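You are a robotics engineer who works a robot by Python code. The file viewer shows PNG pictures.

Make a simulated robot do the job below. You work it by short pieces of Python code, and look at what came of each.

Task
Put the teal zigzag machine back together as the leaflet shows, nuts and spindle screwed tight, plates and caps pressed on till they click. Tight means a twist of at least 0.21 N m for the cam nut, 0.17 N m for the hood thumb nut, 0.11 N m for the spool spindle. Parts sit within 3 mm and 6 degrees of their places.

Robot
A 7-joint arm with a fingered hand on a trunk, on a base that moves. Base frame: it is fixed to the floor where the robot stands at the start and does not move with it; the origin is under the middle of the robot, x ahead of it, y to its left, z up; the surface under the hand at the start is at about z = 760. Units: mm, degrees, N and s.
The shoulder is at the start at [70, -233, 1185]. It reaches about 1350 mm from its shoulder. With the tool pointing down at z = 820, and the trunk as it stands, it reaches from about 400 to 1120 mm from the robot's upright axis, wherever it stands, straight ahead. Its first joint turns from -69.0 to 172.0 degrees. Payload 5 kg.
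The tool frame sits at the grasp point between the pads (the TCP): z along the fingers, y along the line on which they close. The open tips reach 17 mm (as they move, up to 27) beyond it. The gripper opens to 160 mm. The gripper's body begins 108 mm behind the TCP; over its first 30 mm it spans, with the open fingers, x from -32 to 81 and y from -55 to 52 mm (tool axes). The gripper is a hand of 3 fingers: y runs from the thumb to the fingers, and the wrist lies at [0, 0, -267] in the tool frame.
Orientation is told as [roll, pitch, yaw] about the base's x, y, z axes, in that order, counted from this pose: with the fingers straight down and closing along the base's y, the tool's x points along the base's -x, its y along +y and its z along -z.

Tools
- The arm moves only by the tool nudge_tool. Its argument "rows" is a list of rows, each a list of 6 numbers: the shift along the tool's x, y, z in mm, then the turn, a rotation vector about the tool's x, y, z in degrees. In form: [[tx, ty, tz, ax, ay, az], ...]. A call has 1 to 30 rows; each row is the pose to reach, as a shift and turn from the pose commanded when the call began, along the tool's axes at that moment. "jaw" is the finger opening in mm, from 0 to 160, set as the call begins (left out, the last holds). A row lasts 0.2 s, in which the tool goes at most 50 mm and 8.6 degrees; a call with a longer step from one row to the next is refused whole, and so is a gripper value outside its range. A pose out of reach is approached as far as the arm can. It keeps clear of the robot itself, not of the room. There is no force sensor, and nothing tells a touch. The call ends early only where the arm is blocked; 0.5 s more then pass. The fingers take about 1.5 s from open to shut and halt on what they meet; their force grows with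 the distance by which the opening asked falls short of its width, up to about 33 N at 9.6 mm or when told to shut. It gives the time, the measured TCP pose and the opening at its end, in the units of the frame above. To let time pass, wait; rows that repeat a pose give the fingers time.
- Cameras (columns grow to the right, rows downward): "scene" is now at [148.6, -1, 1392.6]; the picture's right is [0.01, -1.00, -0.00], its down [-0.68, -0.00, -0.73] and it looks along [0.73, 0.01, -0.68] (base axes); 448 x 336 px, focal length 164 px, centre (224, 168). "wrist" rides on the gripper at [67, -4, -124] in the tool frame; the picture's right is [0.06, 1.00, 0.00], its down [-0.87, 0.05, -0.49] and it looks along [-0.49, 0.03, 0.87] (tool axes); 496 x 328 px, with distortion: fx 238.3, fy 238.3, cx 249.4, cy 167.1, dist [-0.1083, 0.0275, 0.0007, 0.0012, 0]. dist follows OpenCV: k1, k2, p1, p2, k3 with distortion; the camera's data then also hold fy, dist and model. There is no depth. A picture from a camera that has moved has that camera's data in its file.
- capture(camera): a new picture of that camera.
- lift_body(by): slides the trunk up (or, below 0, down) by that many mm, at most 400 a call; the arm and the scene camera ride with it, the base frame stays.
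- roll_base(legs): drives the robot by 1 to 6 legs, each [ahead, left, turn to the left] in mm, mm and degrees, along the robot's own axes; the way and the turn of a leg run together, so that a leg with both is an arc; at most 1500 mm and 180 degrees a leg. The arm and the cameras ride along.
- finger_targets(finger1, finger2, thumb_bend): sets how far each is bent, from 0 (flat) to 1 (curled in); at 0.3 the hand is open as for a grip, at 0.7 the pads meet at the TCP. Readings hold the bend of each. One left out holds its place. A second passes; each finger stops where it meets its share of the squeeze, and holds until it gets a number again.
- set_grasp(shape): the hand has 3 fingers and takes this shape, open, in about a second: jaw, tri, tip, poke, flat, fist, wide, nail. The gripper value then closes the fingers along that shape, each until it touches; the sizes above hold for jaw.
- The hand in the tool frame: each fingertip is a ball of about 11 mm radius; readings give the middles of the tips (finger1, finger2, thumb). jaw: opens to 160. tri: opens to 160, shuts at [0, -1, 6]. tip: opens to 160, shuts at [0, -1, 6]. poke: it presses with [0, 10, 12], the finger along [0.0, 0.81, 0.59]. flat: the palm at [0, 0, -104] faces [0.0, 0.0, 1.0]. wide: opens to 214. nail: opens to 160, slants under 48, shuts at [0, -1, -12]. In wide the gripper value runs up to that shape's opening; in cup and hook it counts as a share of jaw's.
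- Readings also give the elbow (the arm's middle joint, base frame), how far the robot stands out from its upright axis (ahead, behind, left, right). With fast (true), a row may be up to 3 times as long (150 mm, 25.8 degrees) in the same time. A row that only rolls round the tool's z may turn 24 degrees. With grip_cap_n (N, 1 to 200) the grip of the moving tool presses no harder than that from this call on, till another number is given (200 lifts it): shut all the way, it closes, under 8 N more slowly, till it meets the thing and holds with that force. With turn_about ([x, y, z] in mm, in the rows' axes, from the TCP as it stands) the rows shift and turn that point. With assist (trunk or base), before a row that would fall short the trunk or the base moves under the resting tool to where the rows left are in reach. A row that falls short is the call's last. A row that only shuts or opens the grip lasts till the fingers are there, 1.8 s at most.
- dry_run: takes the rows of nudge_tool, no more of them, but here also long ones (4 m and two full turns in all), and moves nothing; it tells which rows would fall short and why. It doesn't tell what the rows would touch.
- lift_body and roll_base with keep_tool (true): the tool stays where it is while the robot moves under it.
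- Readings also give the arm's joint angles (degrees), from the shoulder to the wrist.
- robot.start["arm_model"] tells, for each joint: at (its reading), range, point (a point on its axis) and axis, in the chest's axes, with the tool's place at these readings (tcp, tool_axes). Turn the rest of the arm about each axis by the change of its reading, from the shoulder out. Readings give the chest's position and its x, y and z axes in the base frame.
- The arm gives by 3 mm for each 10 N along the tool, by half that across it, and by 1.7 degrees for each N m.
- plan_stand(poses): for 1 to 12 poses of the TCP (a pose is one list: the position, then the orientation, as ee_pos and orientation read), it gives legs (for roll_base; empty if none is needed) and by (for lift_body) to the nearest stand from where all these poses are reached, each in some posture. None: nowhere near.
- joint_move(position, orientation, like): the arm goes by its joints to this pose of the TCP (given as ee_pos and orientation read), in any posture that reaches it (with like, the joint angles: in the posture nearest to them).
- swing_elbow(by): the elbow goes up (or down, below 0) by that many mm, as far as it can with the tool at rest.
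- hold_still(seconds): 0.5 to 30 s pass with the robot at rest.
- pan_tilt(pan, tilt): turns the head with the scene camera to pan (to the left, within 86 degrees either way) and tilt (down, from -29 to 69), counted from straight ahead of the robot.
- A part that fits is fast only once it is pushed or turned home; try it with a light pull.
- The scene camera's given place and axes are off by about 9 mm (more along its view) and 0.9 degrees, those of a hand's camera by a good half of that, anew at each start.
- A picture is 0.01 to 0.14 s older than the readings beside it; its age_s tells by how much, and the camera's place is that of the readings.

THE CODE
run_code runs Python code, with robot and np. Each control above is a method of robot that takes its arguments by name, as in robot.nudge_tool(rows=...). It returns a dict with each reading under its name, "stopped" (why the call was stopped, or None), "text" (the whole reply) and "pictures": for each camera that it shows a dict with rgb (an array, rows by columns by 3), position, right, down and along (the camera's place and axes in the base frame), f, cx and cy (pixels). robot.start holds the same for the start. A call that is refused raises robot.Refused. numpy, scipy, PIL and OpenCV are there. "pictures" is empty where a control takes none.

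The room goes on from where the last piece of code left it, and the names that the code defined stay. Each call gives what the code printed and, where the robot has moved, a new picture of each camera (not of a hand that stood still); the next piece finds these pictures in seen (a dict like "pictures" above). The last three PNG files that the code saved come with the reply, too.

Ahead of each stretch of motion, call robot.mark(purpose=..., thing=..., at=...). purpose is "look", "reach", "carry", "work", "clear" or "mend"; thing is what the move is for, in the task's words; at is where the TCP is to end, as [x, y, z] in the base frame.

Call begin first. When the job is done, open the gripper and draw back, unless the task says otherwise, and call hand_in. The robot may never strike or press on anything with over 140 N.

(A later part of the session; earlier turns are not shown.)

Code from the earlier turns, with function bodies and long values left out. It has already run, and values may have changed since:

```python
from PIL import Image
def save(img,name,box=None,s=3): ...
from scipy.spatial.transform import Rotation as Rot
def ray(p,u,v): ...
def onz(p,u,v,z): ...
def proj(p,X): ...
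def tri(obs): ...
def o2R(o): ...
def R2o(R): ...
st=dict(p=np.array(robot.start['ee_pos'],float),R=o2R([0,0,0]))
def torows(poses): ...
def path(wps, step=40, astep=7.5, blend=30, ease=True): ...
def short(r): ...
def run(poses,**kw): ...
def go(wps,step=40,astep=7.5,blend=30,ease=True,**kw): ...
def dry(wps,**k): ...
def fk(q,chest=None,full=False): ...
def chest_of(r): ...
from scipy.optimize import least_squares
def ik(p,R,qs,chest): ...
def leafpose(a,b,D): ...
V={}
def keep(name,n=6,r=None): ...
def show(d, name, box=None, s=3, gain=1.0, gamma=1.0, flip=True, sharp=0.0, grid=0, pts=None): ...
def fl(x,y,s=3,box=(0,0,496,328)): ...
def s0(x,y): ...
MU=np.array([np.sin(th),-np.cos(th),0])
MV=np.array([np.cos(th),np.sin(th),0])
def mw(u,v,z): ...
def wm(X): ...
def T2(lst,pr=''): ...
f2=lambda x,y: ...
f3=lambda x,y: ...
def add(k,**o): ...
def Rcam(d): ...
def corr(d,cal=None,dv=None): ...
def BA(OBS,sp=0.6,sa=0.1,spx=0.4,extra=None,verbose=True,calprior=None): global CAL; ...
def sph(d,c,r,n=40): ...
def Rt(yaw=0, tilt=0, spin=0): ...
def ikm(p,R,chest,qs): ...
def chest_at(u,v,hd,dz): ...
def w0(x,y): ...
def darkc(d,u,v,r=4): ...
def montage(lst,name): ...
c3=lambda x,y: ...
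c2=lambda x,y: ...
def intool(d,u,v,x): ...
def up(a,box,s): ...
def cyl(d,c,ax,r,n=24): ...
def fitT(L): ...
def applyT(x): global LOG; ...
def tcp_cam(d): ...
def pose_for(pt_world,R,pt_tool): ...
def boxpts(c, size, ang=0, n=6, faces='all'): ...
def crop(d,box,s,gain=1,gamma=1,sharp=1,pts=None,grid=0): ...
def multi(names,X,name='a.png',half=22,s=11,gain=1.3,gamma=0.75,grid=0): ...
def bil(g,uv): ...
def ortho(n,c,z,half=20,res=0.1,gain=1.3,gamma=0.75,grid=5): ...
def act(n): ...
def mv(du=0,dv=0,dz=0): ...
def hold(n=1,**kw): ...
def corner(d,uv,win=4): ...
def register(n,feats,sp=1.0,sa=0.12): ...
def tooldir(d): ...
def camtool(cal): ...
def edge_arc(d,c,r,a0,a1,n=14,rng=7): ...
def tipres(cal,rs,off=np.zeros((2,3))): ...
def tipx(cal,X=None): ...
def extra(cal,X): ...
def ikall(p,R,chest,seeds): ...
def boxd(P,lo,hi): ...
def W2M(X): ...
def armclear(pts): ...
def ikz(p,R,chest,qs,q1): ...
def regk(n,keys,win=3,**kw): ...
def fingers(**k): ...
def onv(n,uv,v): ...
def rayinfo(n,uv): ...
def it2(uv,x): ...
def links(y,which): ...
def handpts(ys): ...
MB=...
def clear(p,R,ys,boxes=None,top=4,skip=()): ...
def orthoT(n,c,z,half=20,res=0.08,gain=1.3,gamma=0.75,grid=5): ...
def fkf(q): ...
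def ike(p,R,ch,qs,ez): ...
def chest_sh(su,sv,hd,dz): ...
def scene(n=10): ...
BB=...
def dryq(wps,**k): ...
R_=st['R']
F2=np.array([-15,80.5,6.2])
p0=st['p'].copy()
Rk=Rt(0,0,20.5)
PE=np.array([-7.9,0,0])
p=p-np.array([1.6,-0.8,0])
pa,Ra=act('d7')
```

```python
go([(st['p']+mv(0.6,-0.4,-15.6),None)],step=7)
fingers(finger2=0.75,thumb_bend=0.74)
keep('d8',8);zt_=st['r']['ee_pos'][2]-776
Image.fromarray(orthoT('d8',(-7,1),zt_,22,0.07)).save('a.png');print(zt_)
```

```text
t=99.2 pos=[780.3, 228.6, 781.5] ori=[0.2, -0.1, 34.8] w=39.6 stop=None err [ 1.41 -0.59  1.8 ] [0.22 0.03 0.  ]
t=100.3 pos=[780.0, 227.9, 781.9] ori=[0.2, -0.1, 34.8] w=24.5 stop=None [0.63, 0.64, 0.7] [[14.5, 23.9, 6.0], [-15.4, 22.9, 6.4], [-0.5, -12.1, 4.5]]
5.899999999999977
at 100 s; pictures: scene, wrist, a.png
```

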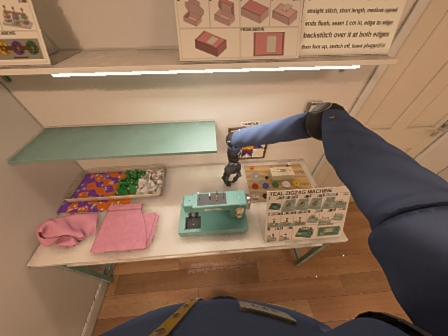

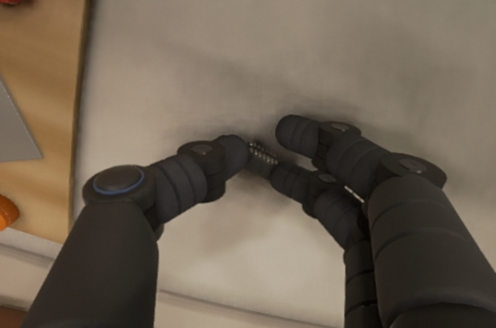

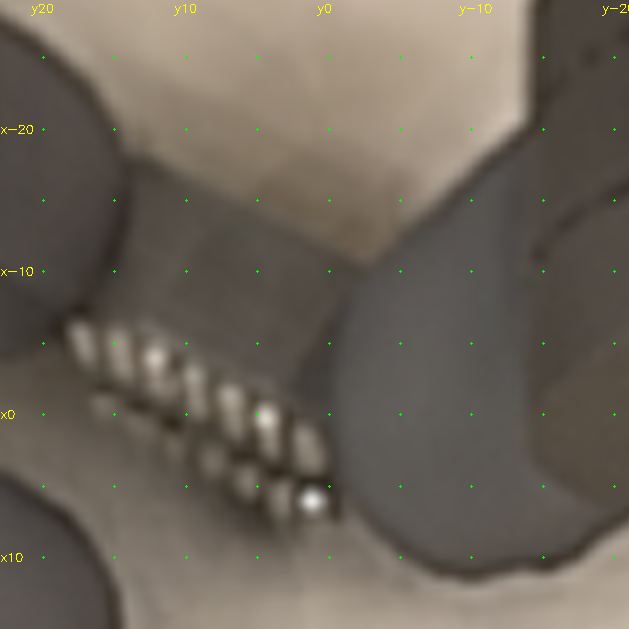

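```python
PL=np.array([-8.6,6.8,5.5])
def seg_roll(p0,R0_,p1,ang,n):
    return [(p0+(p1-p0)*s,R0_@Rot.from_euler('z',-ang*s,degrees=True).as_matrix()) for s in (0.5-0.5*np.cos(np.pi*np.arange(1,n+1)/n))*0.6+0.4*np.arange(1,n+1)/n]
go([(st['p']+mv(0,3,22),None)],step=8);print(st['r']['fingertips'])
keep('d9',4)
Rf=Rt(-8,50,204.5);pf,_=pose_for(mw(140,332,775.5),Rf,PL)
pmid=mw(140,285,808)
rows=seg_roll(st['p'],st['R'],pmid,165,10)
montage([crop(V[n],(200,115,310,195),6,1.6,0.7) for n in('d8','d9')],'a.png')
sv=dict(st);st['p'],st['R']=rows[-1];rows2=path([(pf+[0,0,14],Rf)],step=20);st.update(sv)
print(robot.dry_run(rows=torows(rows+rows2))['text']);print(clear(pf,Rf,(24,23,12),dict(BB,**MB),top=4))
```

```text
t=101.6 pos=[782.1, 229.3, 801.5] ori=[0.2, -0.1, 34.8] w=24.5 stop=None err [ 0.3  -0.63 -0.2 ] [0.22 0.03 0.  ]
[[14.5, 23.9, 6.0], [-15.4, 22.9, 6.4], [-0.5, -12.1, 4.5]]
every row is in reach
fingertips at the last pose, as now bent (base frame): [[890.0, 250.0, 812.0], [874.0, 236.0, 791.0], [868.0, 274.0, 790.0]]
[(4.7, 'table', 'th0'), (40.8, 'arm', 'wrist'), (41.1, 'col', 'wrist'), (61.3, 'frame', 'f10')]
at 102 s; pictures: scene, wrist, t.png, a.png
```

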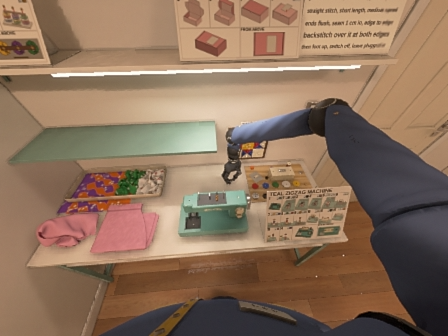

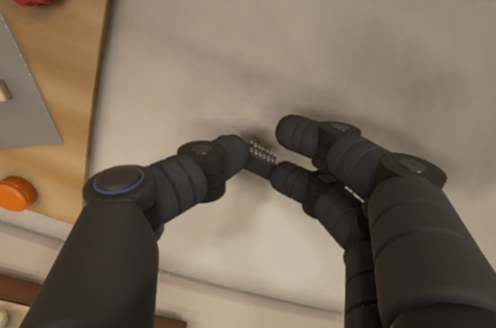

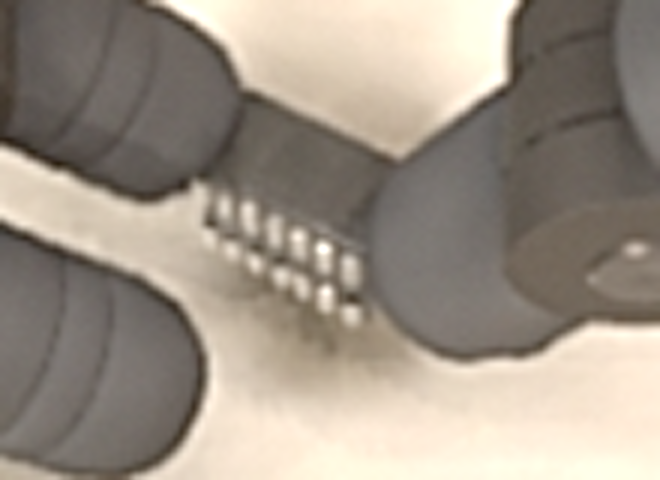

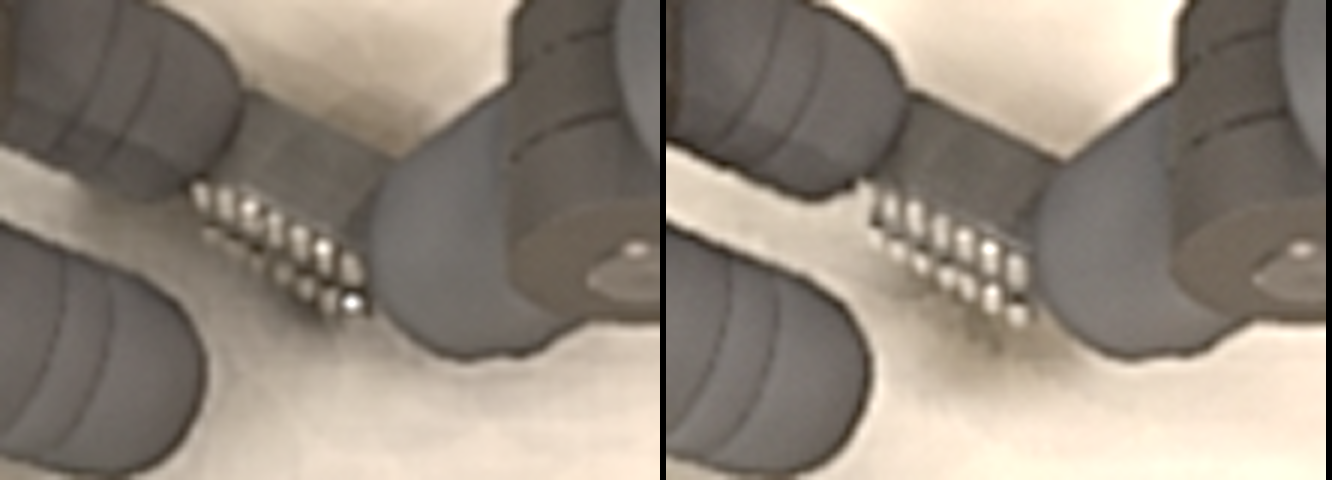

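```python
try:
    run(rows+rows2)
except robot.Refused as e:
    print('refused',e)
    rows=seg_roll(st['p'],st['R'],st['p'],165,10)
    sv=dict(st);st['p'],st['R']=rows[-1];rows2=path([(mw(140,310,808),Rt(-4,25,196)),(pf+[0,0,14],Rf)],step=20);st.update(sv)
    run(rows+rows2)
print(st['r']['fingertips'],st['r']['joint angles'],st['r']['elbow'])
keep('d10',6);show(V['d10'],'a.png',(150,80,350,220),6,gain=1.4,gamma=0.7,sharp=0.8)
```

```text
refused row 1 steps farther than a row can; nothing moved
t=105.7 pos=[868.0, 262.6, 799.2] ori=[26.3, 44.4, -138.5] w=24.4 stop=None err [ 1.33 -1.66  2.33] [ 0.14 -0.16 -0.14]
[[14.5, 23.9, 6.0], [-15.4, 22.9, 6.4], [-0.5, -12.1, 4.5]] [80.6, 12.3, -132.1, 82.3, -27.4, -52.1, -137.9] [600.0, -83.5, 1363.4]
at 106 s; pictures: scene, wrist, a.png
```

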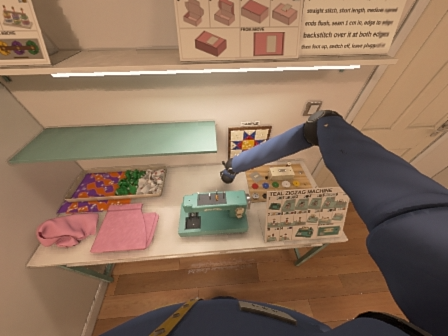

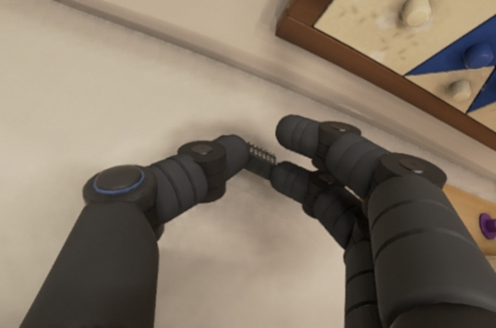

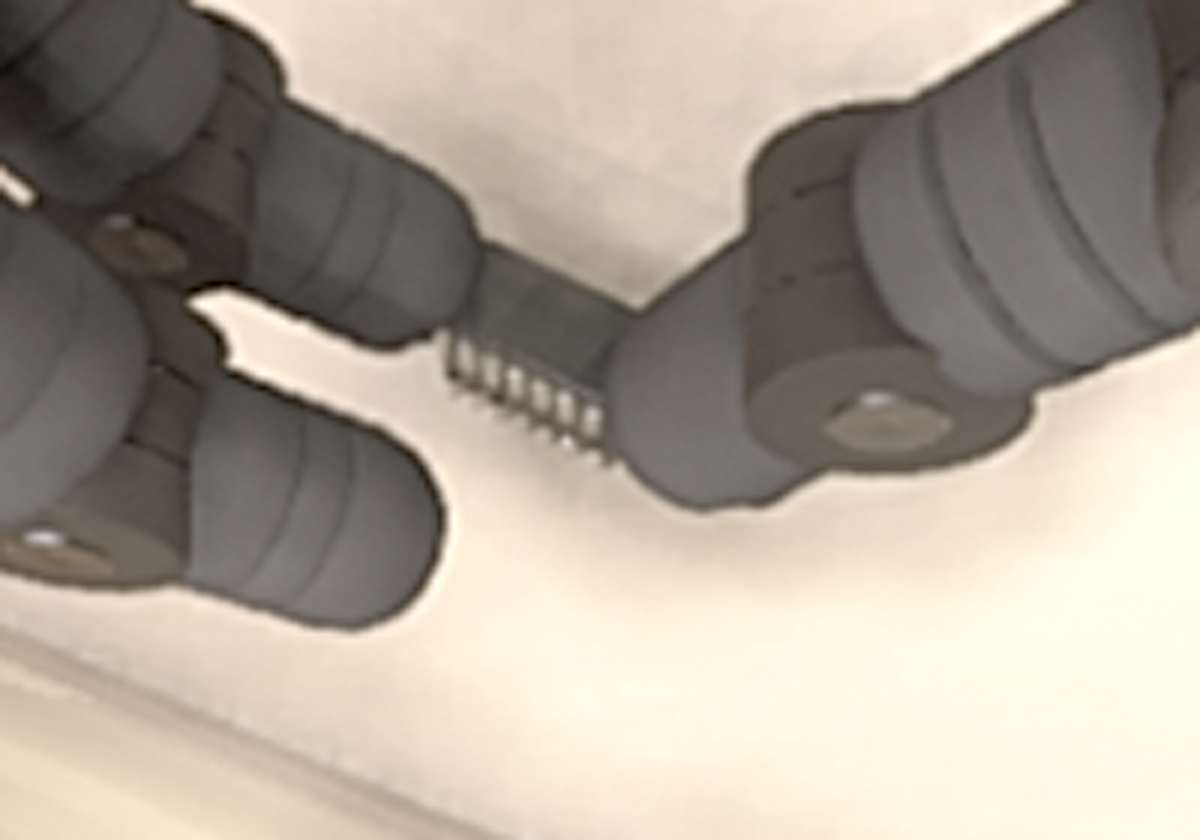

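```python
go([(st['p']+mv(0,0,-16.8),None)],step=6)
fingers(finger2=0.58,thumb_bend=0.58)
keep('d11',10);show(V['d11'],'a.png',(150,80,350,220),6,gain=1.4,gamma=0.7,sharp=0.8)
Image.fromarray(ortho('d11',(140,332),771.5,30,0.08,1.5,0.7)).save('b.png')
```

```text
t=106.8 pos=[867.4, 262.5, 782.5] ori=[26.4, 44.5, -138.3] w=24.0 stop=None err [ 0.73 -1.76  2.43] [ 0.15 -0.28 -0.01]
t=108.1 pos=[869.8, 260.9, 786.6] ori=[26.1, 44.8, -138.8] w=47.1 stop=None [0.63, 0.58, 0.55] [[14.5, 23.9, 6.0], [-14.6, 35.6, 4.9], [0.0, -36.1, 2.3]]
at 108 s; pictures: scene, wrist, a.png, b.png
```

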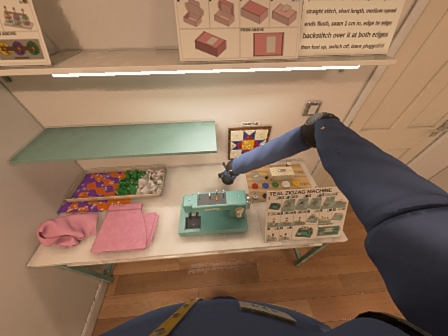

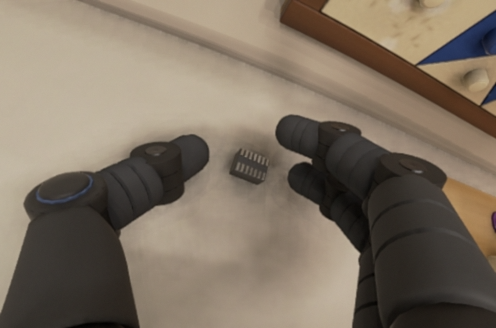

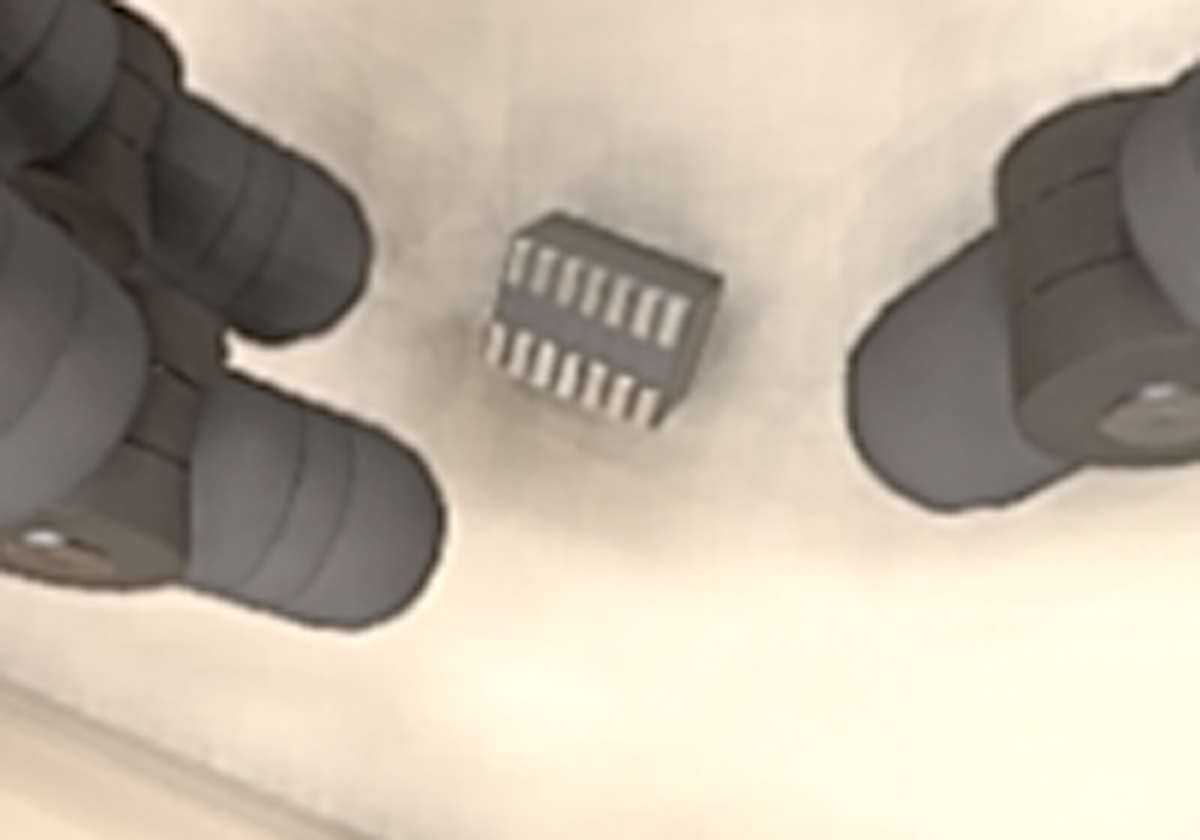

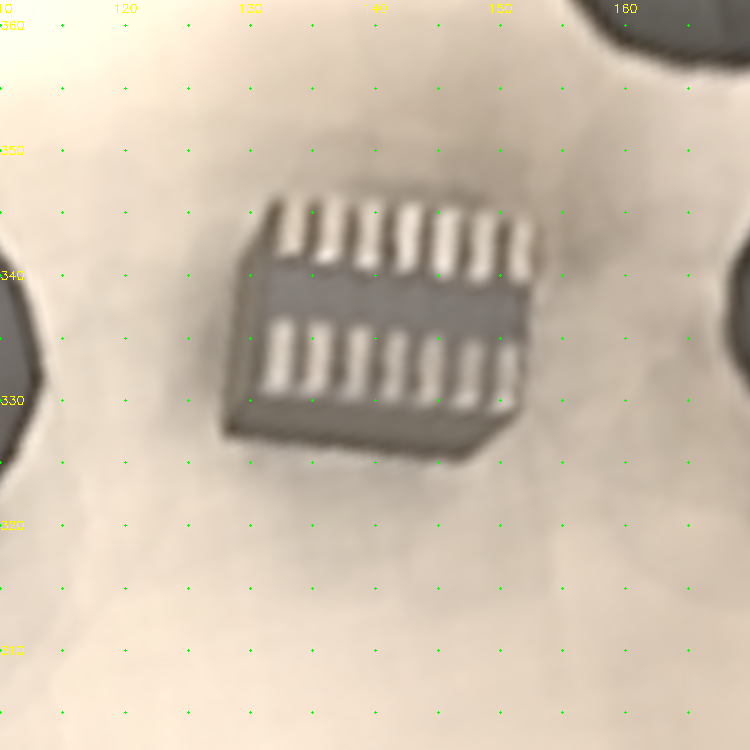

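```python
pa,Ra=act('d11');print([wm(pa+Ra@t) for t in V['d11']['tips']],pa-st['p'])
print(clear(pa,Ra,(24,35.6,36),BB,top=3));print([wm(pa+Ra@x).round(1) for x in links(36,2)])
pa,Ra=act('d10');print([wm(pa+Ra@t)-[0,0,16.7] for t in V['d10']['tips']])
montage([crop(V['d11'],(165,122,225,182),10,2,0.7),crop(V['d8'],(195,122,255,182),10,2.2,0.7)],'a.png')
```

```text
[array([152.36, 351.23, 800.69]), array([172.61, 333.52, 784.53]), array([100.17, 331.38, 774.1 ])] [ 2.83 -3.1   6.77]
[(0.2, 'table', 'th0'), (58.9, 'frame', 'f10'), (63.6, 'board', 'f21')]
[array([100.6, 333.7, 772.2]), array([ 90.3, 311. , 787.9]), array([ 70.1, 282.4, 804.3]), array([ 90.4, 245.9, 846.3])]
[array([150.23, 350.27, 796.05]), array([159.1 , 331.46, 774.54]), array([121.16, 334.73, 775.15])]
at 108 s; pictures: t.png, a.png
```

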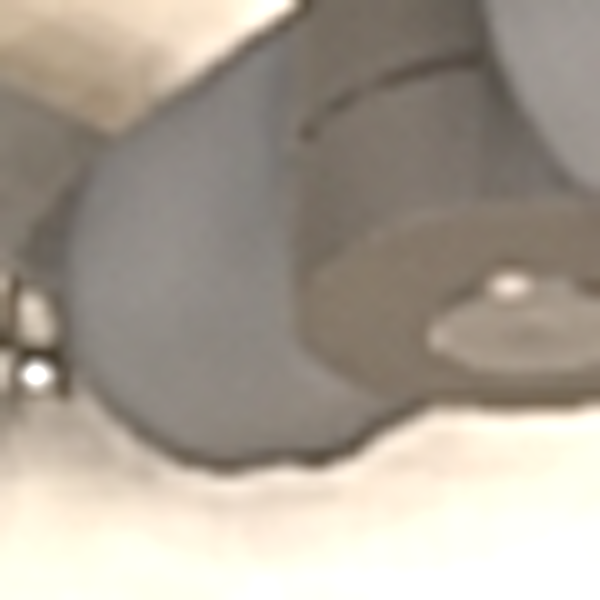

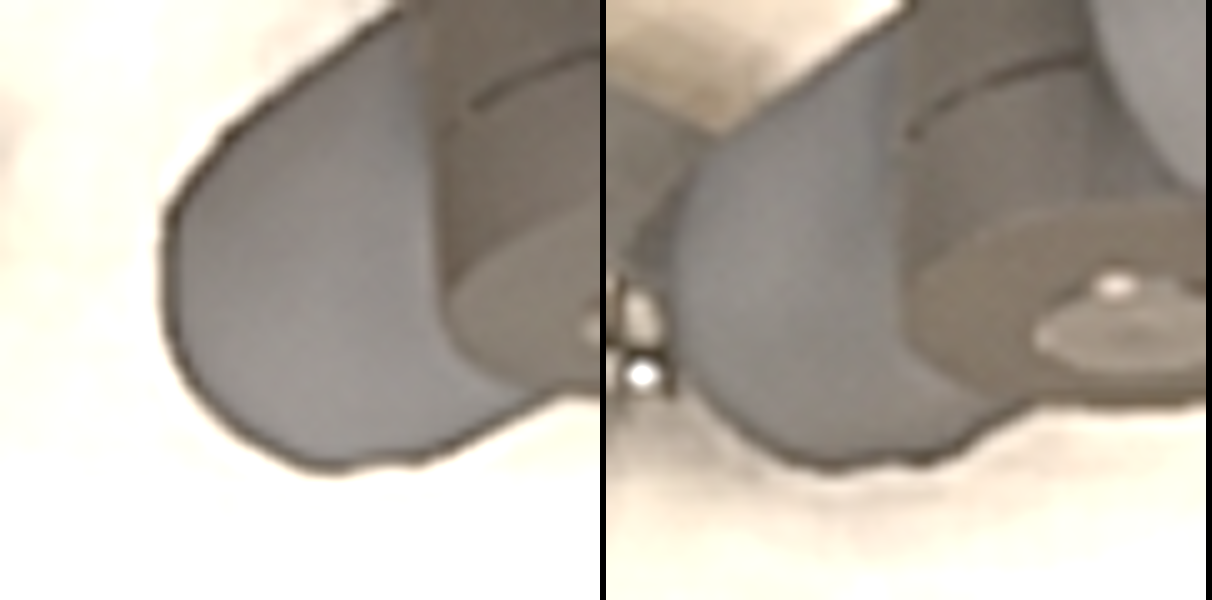

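```python
TH_c=np.array([0,-14,3.6]);F1_c=np.array([15,17,5.3])
def solveR(line_w,tilt,yaw0,a=F1_c,b=TH_c,spin0=-24):
    l=(b-a)/np.linalg.norm(b-a);line_w=line_w/np.linalg.norm(line_w)
    s=least_squares(lambda x:Rt(x[0],tilt,x[1])@l-line_w,[yaw0,spin0]);return Rt(s.x[0],tilt,s.x[1]),s.x
def mdir(a,dz=0): return MU*np.cos(np.radians(a))+MV*np.sin(np.radians(a))+[0,0,dz]
Rr,x=solveR(mdir(85,0.055),56,85);print(x)
dogc=mw(141.7,337.7,0)
pr,_=pose_for(dogc+mdir(85)*(8+11.5+2)+[0,0,774.3],Rr,TH_c);print(wm(pr),[wm(pr+Rr@t) for t in (TH_c,F1_c)])
BB.update(orange=((293,353,760),(321,381,780)),cover=((273,228,760),(372,335,770)),chandle=((305,268,760),(340,296,782)),hood=((415,240,760),(572,316,821.5)))
print(clear(pr,Rr,(27,90,14),dict(BB,**MB),top=7))
go([(st['p']+mv(0,-4,22),None)],step=12)
fingers(finger1=0.62,finger2=0.3)
w=[(mw(145,315,835),Rt(20,22,130)),(mw(150,320,835),Rt(65,35,30)),(pr+[0,0,30],Rr)]
ps=path(w,step=30,astep=8);print(len(ps),min(clear(p,R,(27,90,36),dict(BB,**MB),top=1)[0] for p,R in ps));t=dryq(w,step=30,astep=8);print(t)
```

```text
[ 86.29 -23.93]
[142.55 346.36 781.02] [array([143.57, 359.12, 774.3 ]), array([140.57, 324.82, 772.41])]
[(2.2, 'table', 'th0'), (4.2, 'cover', 'cam'), (8.2, 'board', 'cam'), (19.1, 'chandle', 'cam'), (19.7, 'frame', 'palm'), (24.7, 'orange', 'cam'), (33.7, 'wall', 'th2')]
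t=109.3 pos=[862.7, 262.8, 802.4] ori=[26.3, 44.4, -138.5] w=49.2 stop=None err [-0.1  -0.47  0.33] [ 0.14 -0.16 -0.14]
t=110.5 pos=[862.5, 262.8, 802.3] ori=[26.3, 44.4, -138.5] w=51.2 stop=None [0.62, 0.41, 0.57] [[14.9, 25.6, 6.2], [-15.1, 67.7, 7.6], [-0.5, -37.7, 4.9]]
23 (6.6, 'frame', 'th2')
ok
at 110 s; pictures: scene, wrist
```

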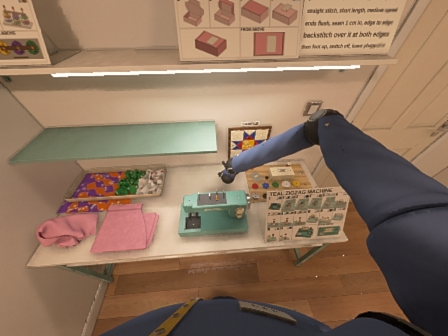

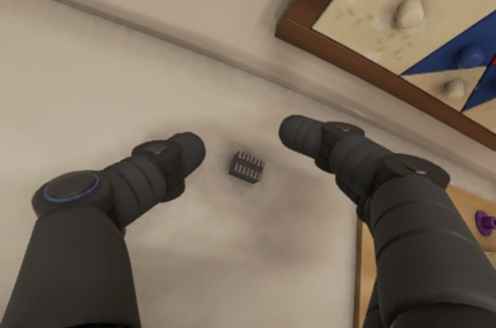

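```python
Rr,x=solveR(mdir(85,0.055),55,85)
pr,_=pose_for(dogc+mdir(85)*(8+11.5+2)+[0,0,774.3],Rr,TH_c)
robot.mark(purpose='reach',thing='feed dog',at=list(map(float,pr)))
fingers(thumb_bend=0.68)
w=[(mw(145,300,830),Rt(20,22,130)),(mw(150,310,830),Rt(65,35,30)),(pr+[0,0,20],Rr)]
ps=path(w,step=30,astep=8);print(len(ps),min(clear(p,R,(27,90,14),dict(BB,**MB),top=1)[0] for p,R in ps))
run(ps);print(st['r']['fingertips'],st['r']['bend'],st['r']['joint angles'],st['r']['elbow'])
keep('e1',10);show(V['e1'],'a.png',None,3,gain=1.3,gamma=0.8,sharp=0.8,pts=proj(corr(V['e1']),boxpts((141.7,337.7,770.7),(21,16,10.7),-5)))
pa,Ra=act('e1');print(pa-st['p'],[wm(pa+Ra@t) for t in V['e1']['tips']])
```

```text
t=111.8 pos=[862.6, 262.8, 802.2] ori=[26.3, 44.4, -138.5] w=29.8 stop=None [0.62, 0.32, 0.68] [[14.9, 25.6, 6.2], [-14.8, 86.9, 7.8], [-0.4, -16.0, 4.3]]
23 (16.7, 'frame', 'th2')
t=117.7 pos=[885.1, 255.1, 801.1] ori=[30.1, -48.5, 62.7] w=29.8 stop=None err [ 1.84 -0.77  0.08] [ 0.03 -0.02 -0.09]
[[14.9, 25.6, 6.2], [-14.9, 89.4, 6.1], [-0.4, -16.0, 4.3]] [0.62, 0.3, 0.68] [60.8, 16.2, -77.1, 31.1, -59.1, 37.1, -56.9] [547.7, -121.2, 1215.4]
[ 1.22 -0.87  0.12] [array([138.37, 318.18, 794.92]), array([104.91, 274.09, 838.45]), array([144.57, 362.1 , 793.67])]
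at 118 s; pictures: scene, wrist, a.png
```

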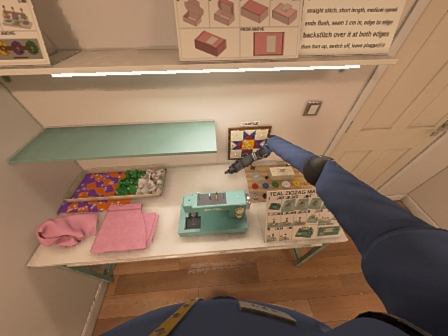

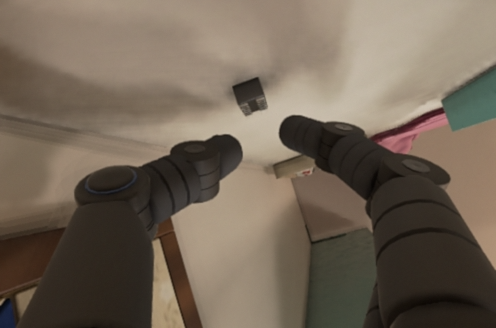

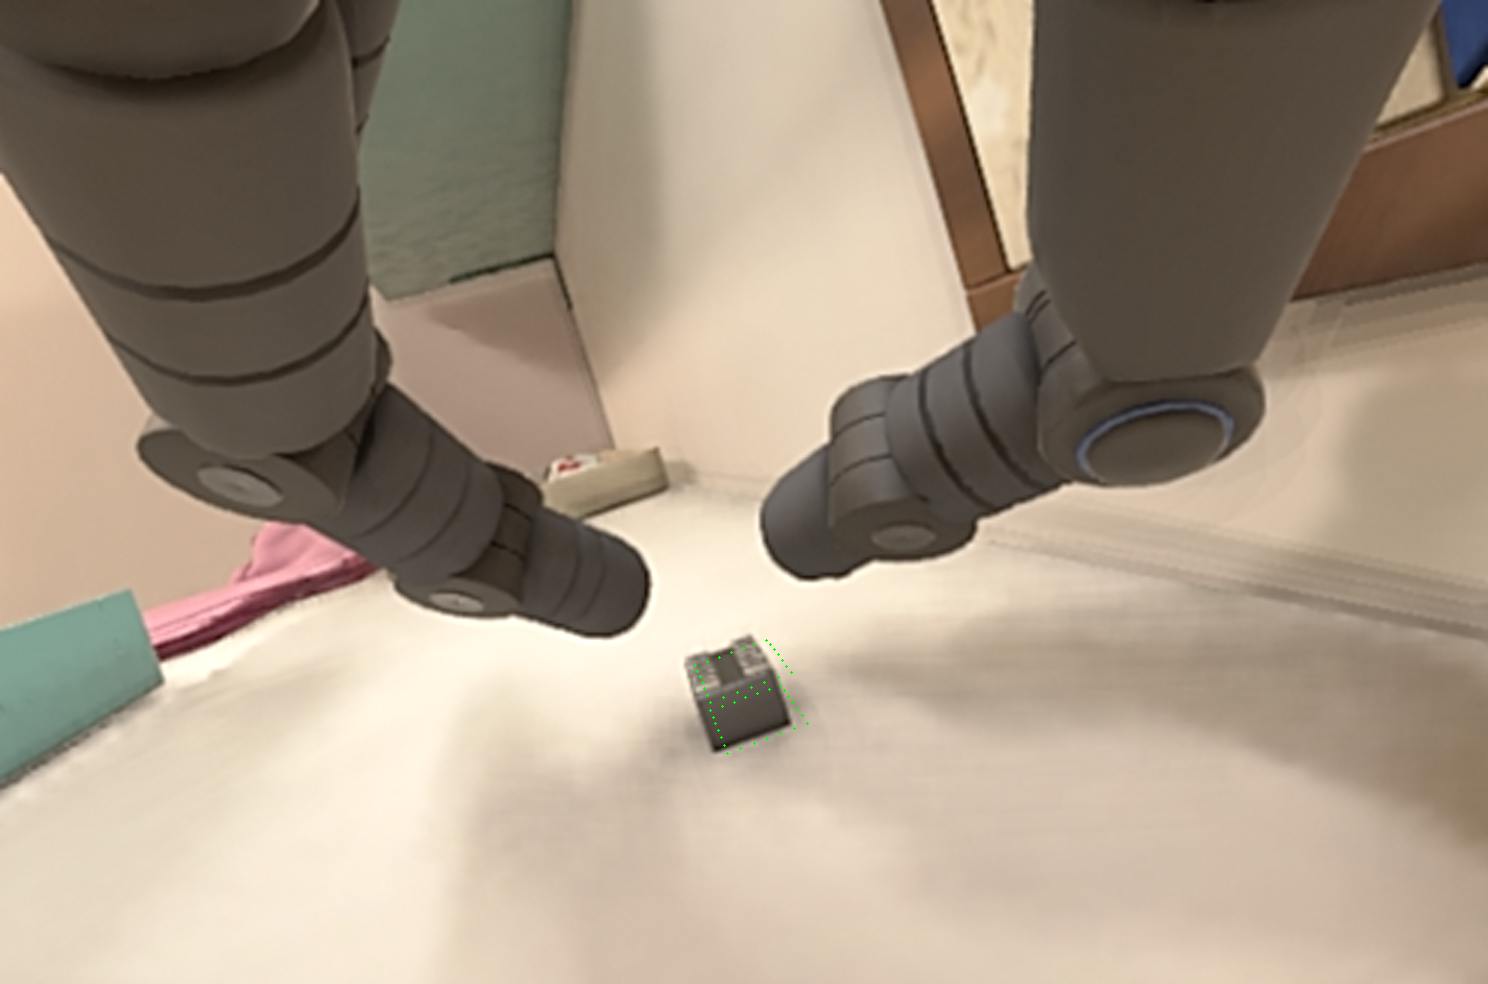

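```python
BXE=(226,72,274,120);show(V['e1'],'a.png',BXE,20,gain=1.6,gamma=0.7,sharp=1.2)
```

```text
at 118 s; pictures: a.png
```

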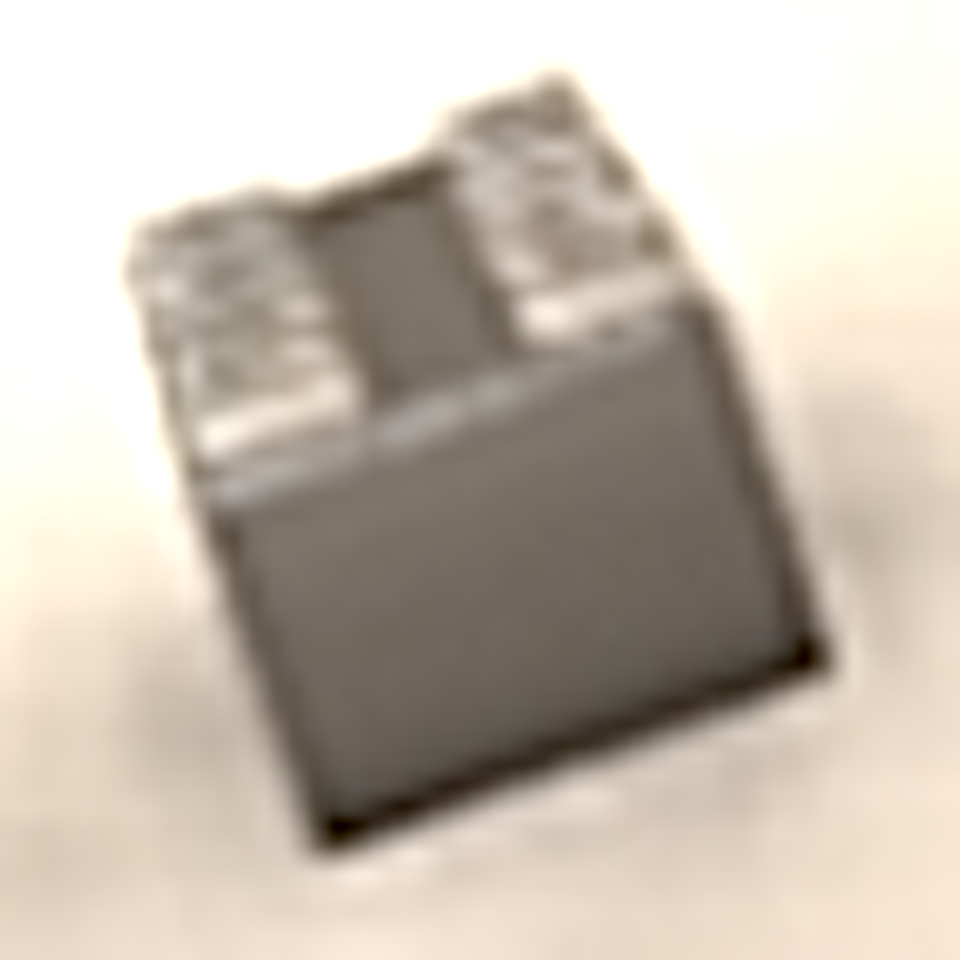

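```python
fe=lambda x,y:fl(x,y,20,BXE)
fd=lambda x,y:fl(x,y,6,(150,80,350,220))
def dogpt(x,sx,sy,top):
    u,v,z,a,L,W,H=x;a=np.radians(a)
    return mw(u+sx*L/2*np.cos(a)-sy*W/2*np.sin(a),v+sx*L/2*np.sin(a)+sy*W/2*np.cos(a),z+top*H)
ob1=[((1,-1,0),fe(312,858)),((1,1,0),fe(836,672)),((1,-1,1),fe(192,480)),((1,1,1),fe(712,292)),((-1,0,1),fe(362,180))]
ob2=[((1,-1,0),fd(553,211)),((-1,-1,0),fd(725,278)),((-1,1,1),fd(655,432)),((1,1,1),fd(481,366))]
def f(x):
    r1=[proj(corr(V['e1']),dogpt(x[:7],*s))[0]-uv for s,uv in ob1]
    r2=[proj(corr(V['d11'],None,np.r_[x[7:],0,0,0]),dogpt(x[:7],*s))[0]-uv for s,uv in ob2]
    return np.r_[np.ravel(r1+r2)/0.4,x[7:]/1.8,(x[4]-21)/0.4,(x[5]-15.7)/0.4]
s=least_squares(f,[141.7,337.7,760,-5,21,16,10.7,0,0,0]);print(s.x,s.fun.round(1))
```

```text
[140.18 335.39 760.35  -5.59  20.9   15.51  11.65  -1.93   0.39  -1.38] [-0.8 -0.1  0.3  0.7 -0.2 -1.  -0.9 -0.7  1.7  1.5 -1.  -0.3  0.2  0.5  0.8 -1.2 -0.2  1.2 -1.1  0.2 -0.8 -0.2 -0.5]
at 118 s; pictures: none, as the robot has not moved
```

```python
d_=mv(-1.7,-5.6,-19.6)
go([(st['p']+mv(-1.7,-5,-6),None),(st['p']+d_,None)],step=5,blend=3)
keep('e2',8);pa,Ra=act('e2');print(pa-st['p'],[wm(pa+Ra@t) for t in V['e2']['tips']])
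show(V['e2'],'a.png',(195,100,315,185),10,gain=1.6,gamma=0.7,sharp=0.8)
```

```text
t=119.2 pos=[878.8, 256.5, 782.0] ori=[30.1, -48.5, 62.7] w=29.5 stop=None err [1.39 0.37 0.58] [ 0.03 -0.02 -0.09]
[ 1.2  -0.96  0.43] [array([136.78, 312.54, 775.63]), array([103.43, 268.4 , 819.2 ]), array([142.92, 356.46, 774.37])]
at 119 s; pictures: scene, wrist, a.png
```

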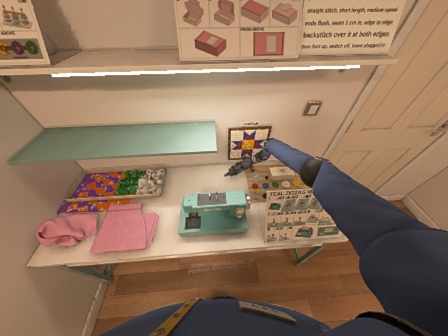

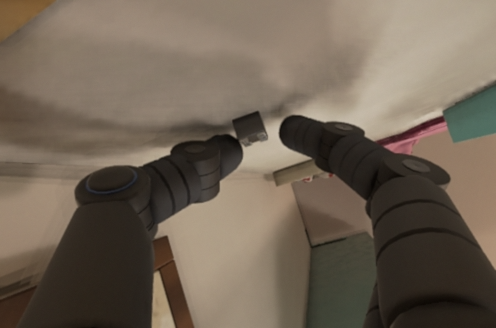

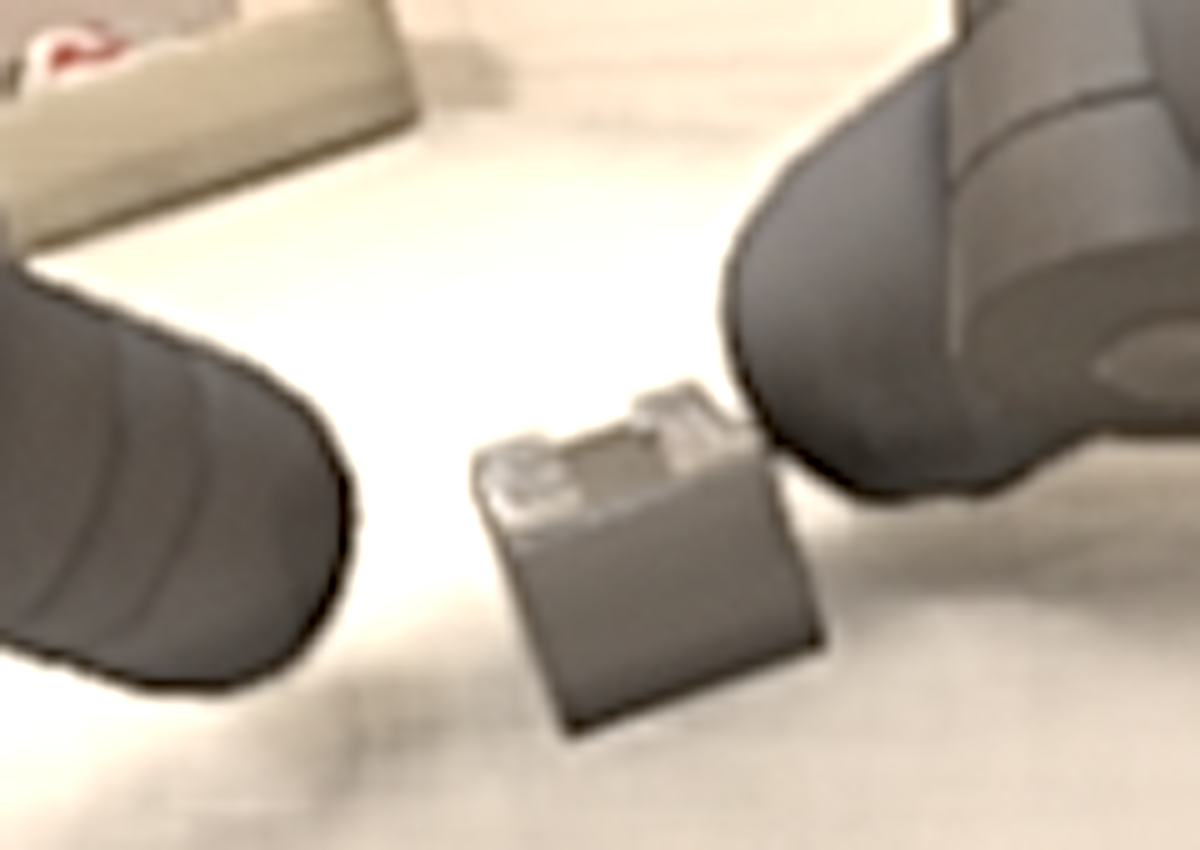

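```python
fingers(finger1=0.78)
keep('e3',6)
robot.mark(purpose='carry',thing='feed dog',at=list(map(float,mw(-99,2.5,832))))
go([(st['p']+mv(0,-2,25),None)],step=7);print(st['r']['fingertips'],st['r']['bend'])
keep('e4',6)
montage([crop(V[n],(205,105,305,175),8,1.6,0.7) for n in('e3','e4')],'a.png')
```

```text
t=120.3 pos=[878.9, 255.1, 782.5] ori=[30.1, -48.5, 62.9] w=18.4 stop=None [0.71, 0.3, 0.68] [[14.7, 11.7, 1.7], [-14.9, 89.4, 6.1], [-0.1, -17.2, 5.8]]
t=121.7 pos=[875.8, 254.1, 806.7] ori=[30.0, -48.5, 62.8] w=8.1 stop=None err [ 0.32 -1.54  0.28] [-0.   -0.08 -0.07]
[[14.9, -5.5, -7.2], [-14.9, 89.4, 6.1], [-0.4, -16.5, 4.5]] [0.78, 0.3, 0.67]
at 122 s; pictures: scene, wrist, t.png, a.png
```

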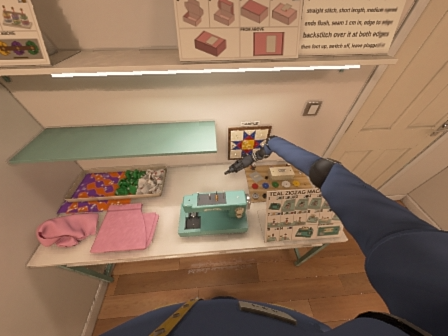

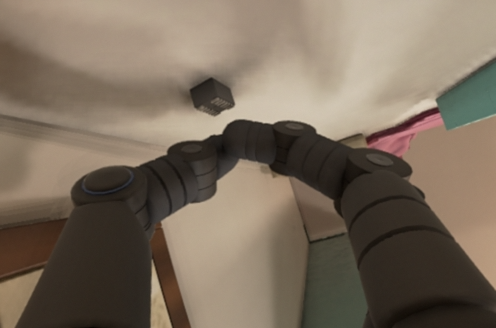

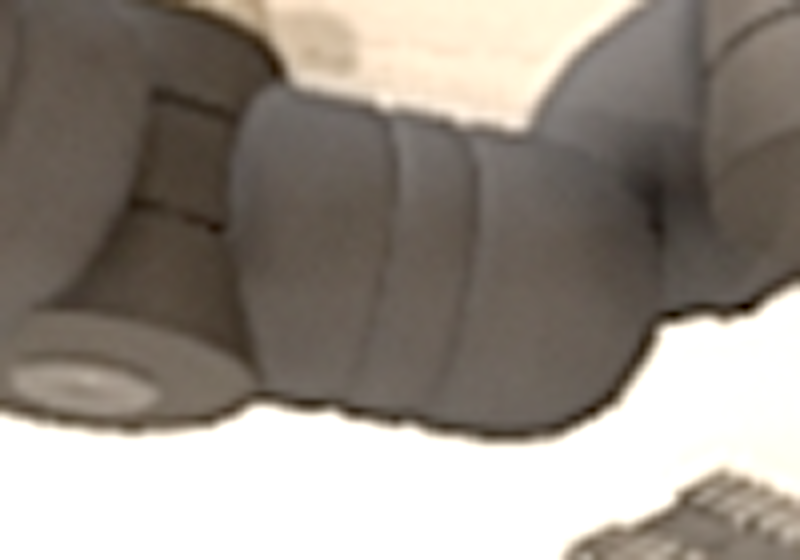

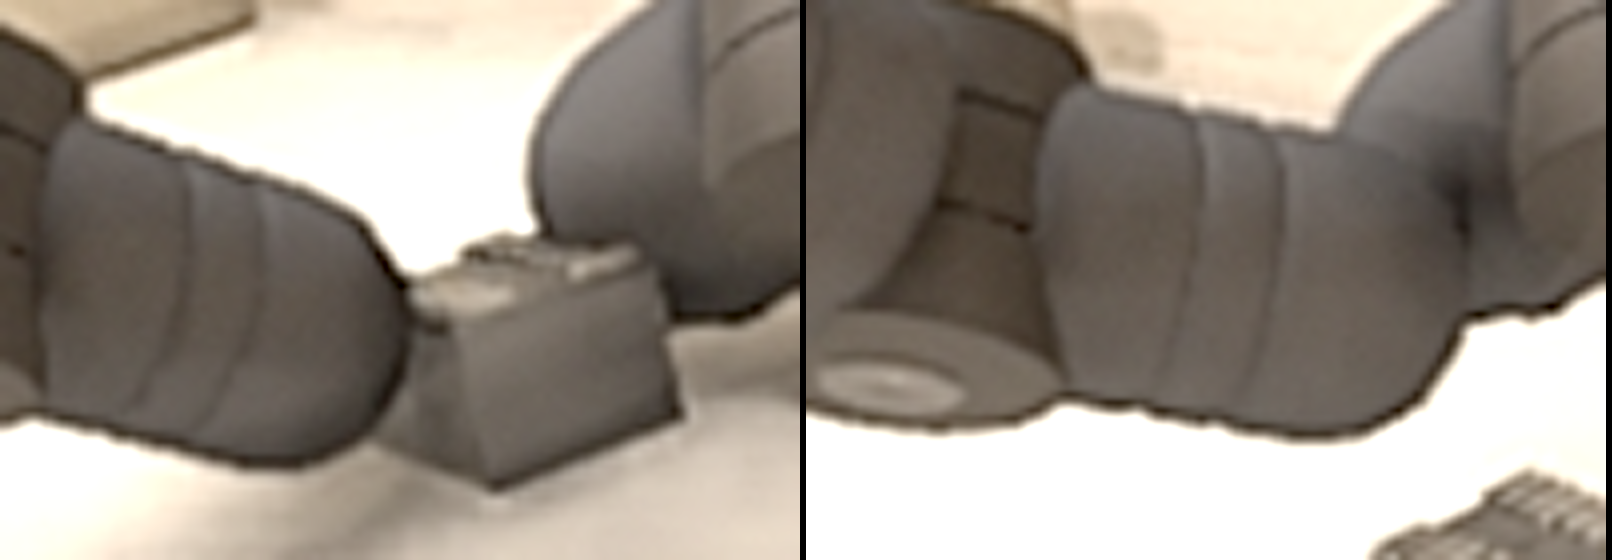

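```python
DL,DW,DH=21.0,15.5,11.3
def fitdog(n,obs,x0,zp=(760.3,1.0)):
    def f(x):
        xx=np.r_[x,DL,DW,DH]
        return np.r_[np.ravel([proj(corr(V[n]),dogpt(xx,*s))[0]-uv for s,uv in obs])/0.4,(x[2]-zp[0])/zp[1]]
    s=least_squares(f,x0);pa,Ra=act(n)
    print(n,s.x,'+-',np.sqrt(np.diag(np.linalg.inv(s.jac.T@s.jac))),'res',s.fun.round(1))
    a=np.radians(s.x[3])
    for t in V[n]['tips'][[0,2]]:
        m=wm(pa+Ra@t)-[s.x[0],s.x[1],s.x[2]];print('   tip along,across,up',np.array([m[0]*np.cos(a)+m[1]*np.sin(a),-m[0]*np.sin(a)+m[1]*np.cos(a),m[2]]))
    return s.x
g=lambda x,y:fl(x,y,10,(195,100,315,185))
fitdog('e2',[((1,-1,0),g(568,743)),((1,1,0),g(829,647)),((1,-1,1),g(508,537)),((1,1,1),g(765,445)),((-1,0,1),g(606,428))],[140,335,760,-5])
g=lambda x,y:fl(x,y,8,(205,105,305,175))
fitdog('e3',[((1,-1,0),g(495,492)),((1,1,0),g(684,416)),((1,-1,1),g(455,322)),((1,1,1),g(655,258))],[140,335,760,10])
keep('e4',10);BXE=(185,70,245,122);show(V['e4'],'a.png',BXE,18,gain=1.8,gamma=0.7,sharp=1.2)
```

```text
e2 [140.24 336.16 760.18  -8.98] +- [1.24 0.28 0.37 0.74] res [ 0.8  2.4 -0.6  0.7  1.2 -1.5 -2.2 -2.3  0.9  0.9 -0.1]
   tip along,across,up [  0.27 -23.88  15.45]
   tip along,across,up [-0.53 20.46 14.19]
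e3 [141.38 343.37 759.1    3.49] +- [1.56 0.7  0.49 2.23] res [-0.5  0.9 -3.   3.1  1.9 -4.1  1.6  0.6 -1.2]
   tip along,across,up [  2.25 -17.92  14.73]
   tip along,across,up [ 1.95 14.8  13.93]
at 122 s; pictures: a.png
```

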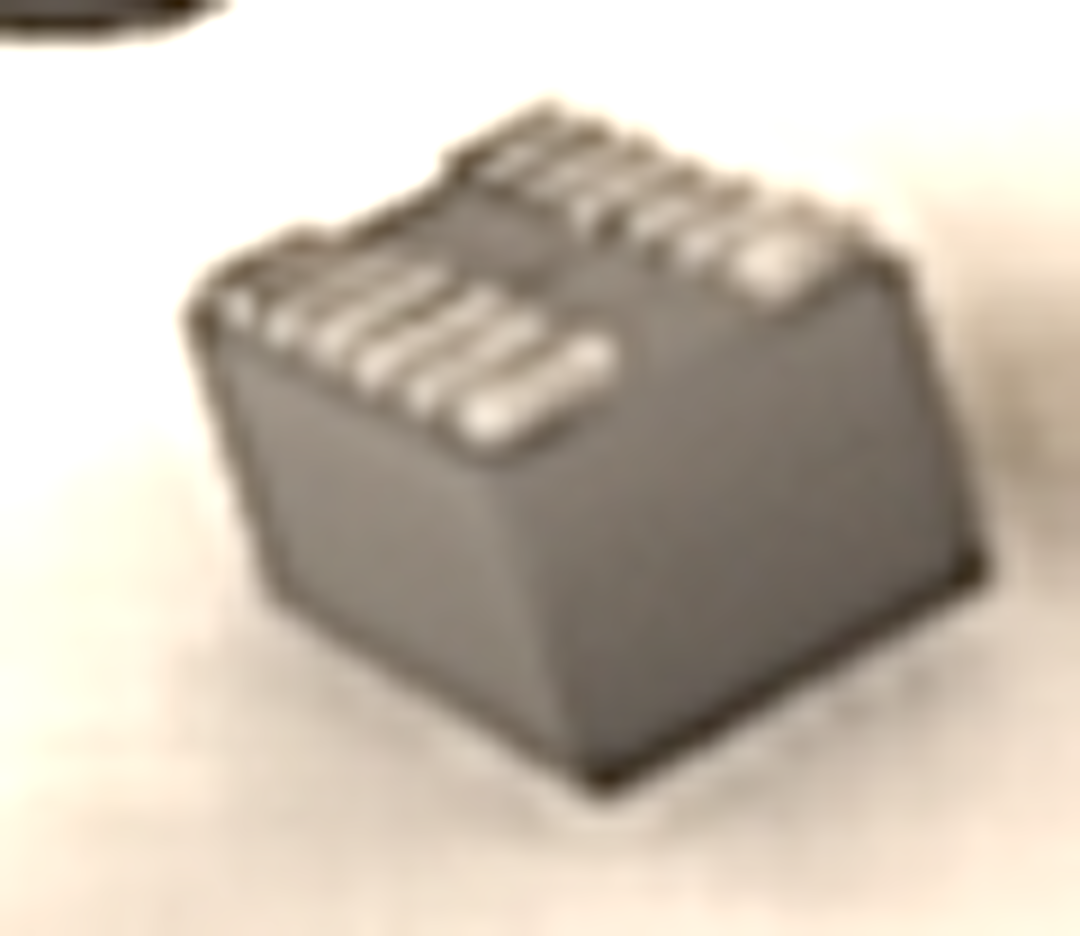

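```python
g=lambda x,y:fl(x,y,18,BXE)
x=fitdog('e4',[((1,-1,0),g(605,803)),((1,1,0),g(996,580)),((1,-1,1),g(495,460)),((1,1,1),g(908,255)),((-1,-1,1),g(185,308)),((-1,-1,0),g(272,600))],[145,350,760,25],zp=(760.2,0.6))
ang=x[3]
TH_c=np.array([0,-17.5,4.6]);F1_c=np.array([15,16.5,5.3])
for sk in (0,8,14):
    Rr,xx=solveR(mdir(90+ang-sk,0.05),55,90+ang-sk,F1_c,TH_c)
    pr,_=pose_for(mw(x[0],x[1],0)+mdir(90+ang-sk)*(7.75+11.7)+[0,0,774.3],Rr,TH_c)
    print(sk,xx,clear(pr,Rr,(24,90,19),dict(BB,**MB),top=4),wm(pr-267*Rr[:,2]))
```

```text
e4 [149.38 348.31 759.83   8.25] +- [0.8  0.26 0.4  0.61] res [ 0.9  0.  -0.3  0.5 -0.7 -1.2 -0.3  0.3  0.6  0.6 -0.   0.1 -0.6]
   tip along,across,up [  6.8  -11.98  37.28]
   tip along,across,up [-4.51  7.07 38.37]
0 [ 97.57 -21.07] [(-7.5, 'frame', 'palm'), (2.0, 'orange', 'cam'), (2.1, 'table', 'th0'), (9.5, 'wall', 'palm')] [365.7  380.19 935.24]
8 [ 89.57 -21.07] [(2.1, 'table', 'th0'), (6.4, 'orange', 'cam'), (8.2, 'frame', 'th2'), (10.0, 'cover', 'cam')] [368.03 349.77 935.24]
14 [ 83.57 -21.07] [(2.1, 'table', 'th0'), (7.3, 'cover', 'cam'), (11.3, 'board', 'cam'), (13.6, 'frame', 'th2')] [366.99 326.91 935.24]
at 122 s; pictures: none, as the robot has not moved
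```

```python
show(V['d11'],'a.png',(280,0,496,150),6,sharp=0.8,flip=False,grid=10)
for a,b in (((853,188),(571,670)),((663,200),(766,640))):
    X,e=tri([(corr(V['m0']),*fl(*a)),(corr(V['W0']),*w0(*b))]);print(wm(X),e)
X,e=tri([(corr(V['d11']),462,88),(corr(V['d10']),460,89),(corr(V['m0']),*fl(757,216))]);print(wm(X),e)
print(onv('d11',(413,17),400),onv('d11',(413,17),415),onv('m0',fl(663,200),400),onv('m0',fl(663,200),415))
```

```text
[347.59 414.23 871.03] [0.13248566855204139, 0.1324856685520422]
[187.87 415.95 867.35] [0.15717094730480352, 0.15717094730476197]
[267.64 416.45 843.06] [5.695732722063055, 3.783005422992967, 2.1606052630439705]
[181.44 400.   861.42] [191.97 415.   855.54] [188.7  400.   878.65] [188.05 415.   868.1 ]
at 122 s; pictures: a.png
```

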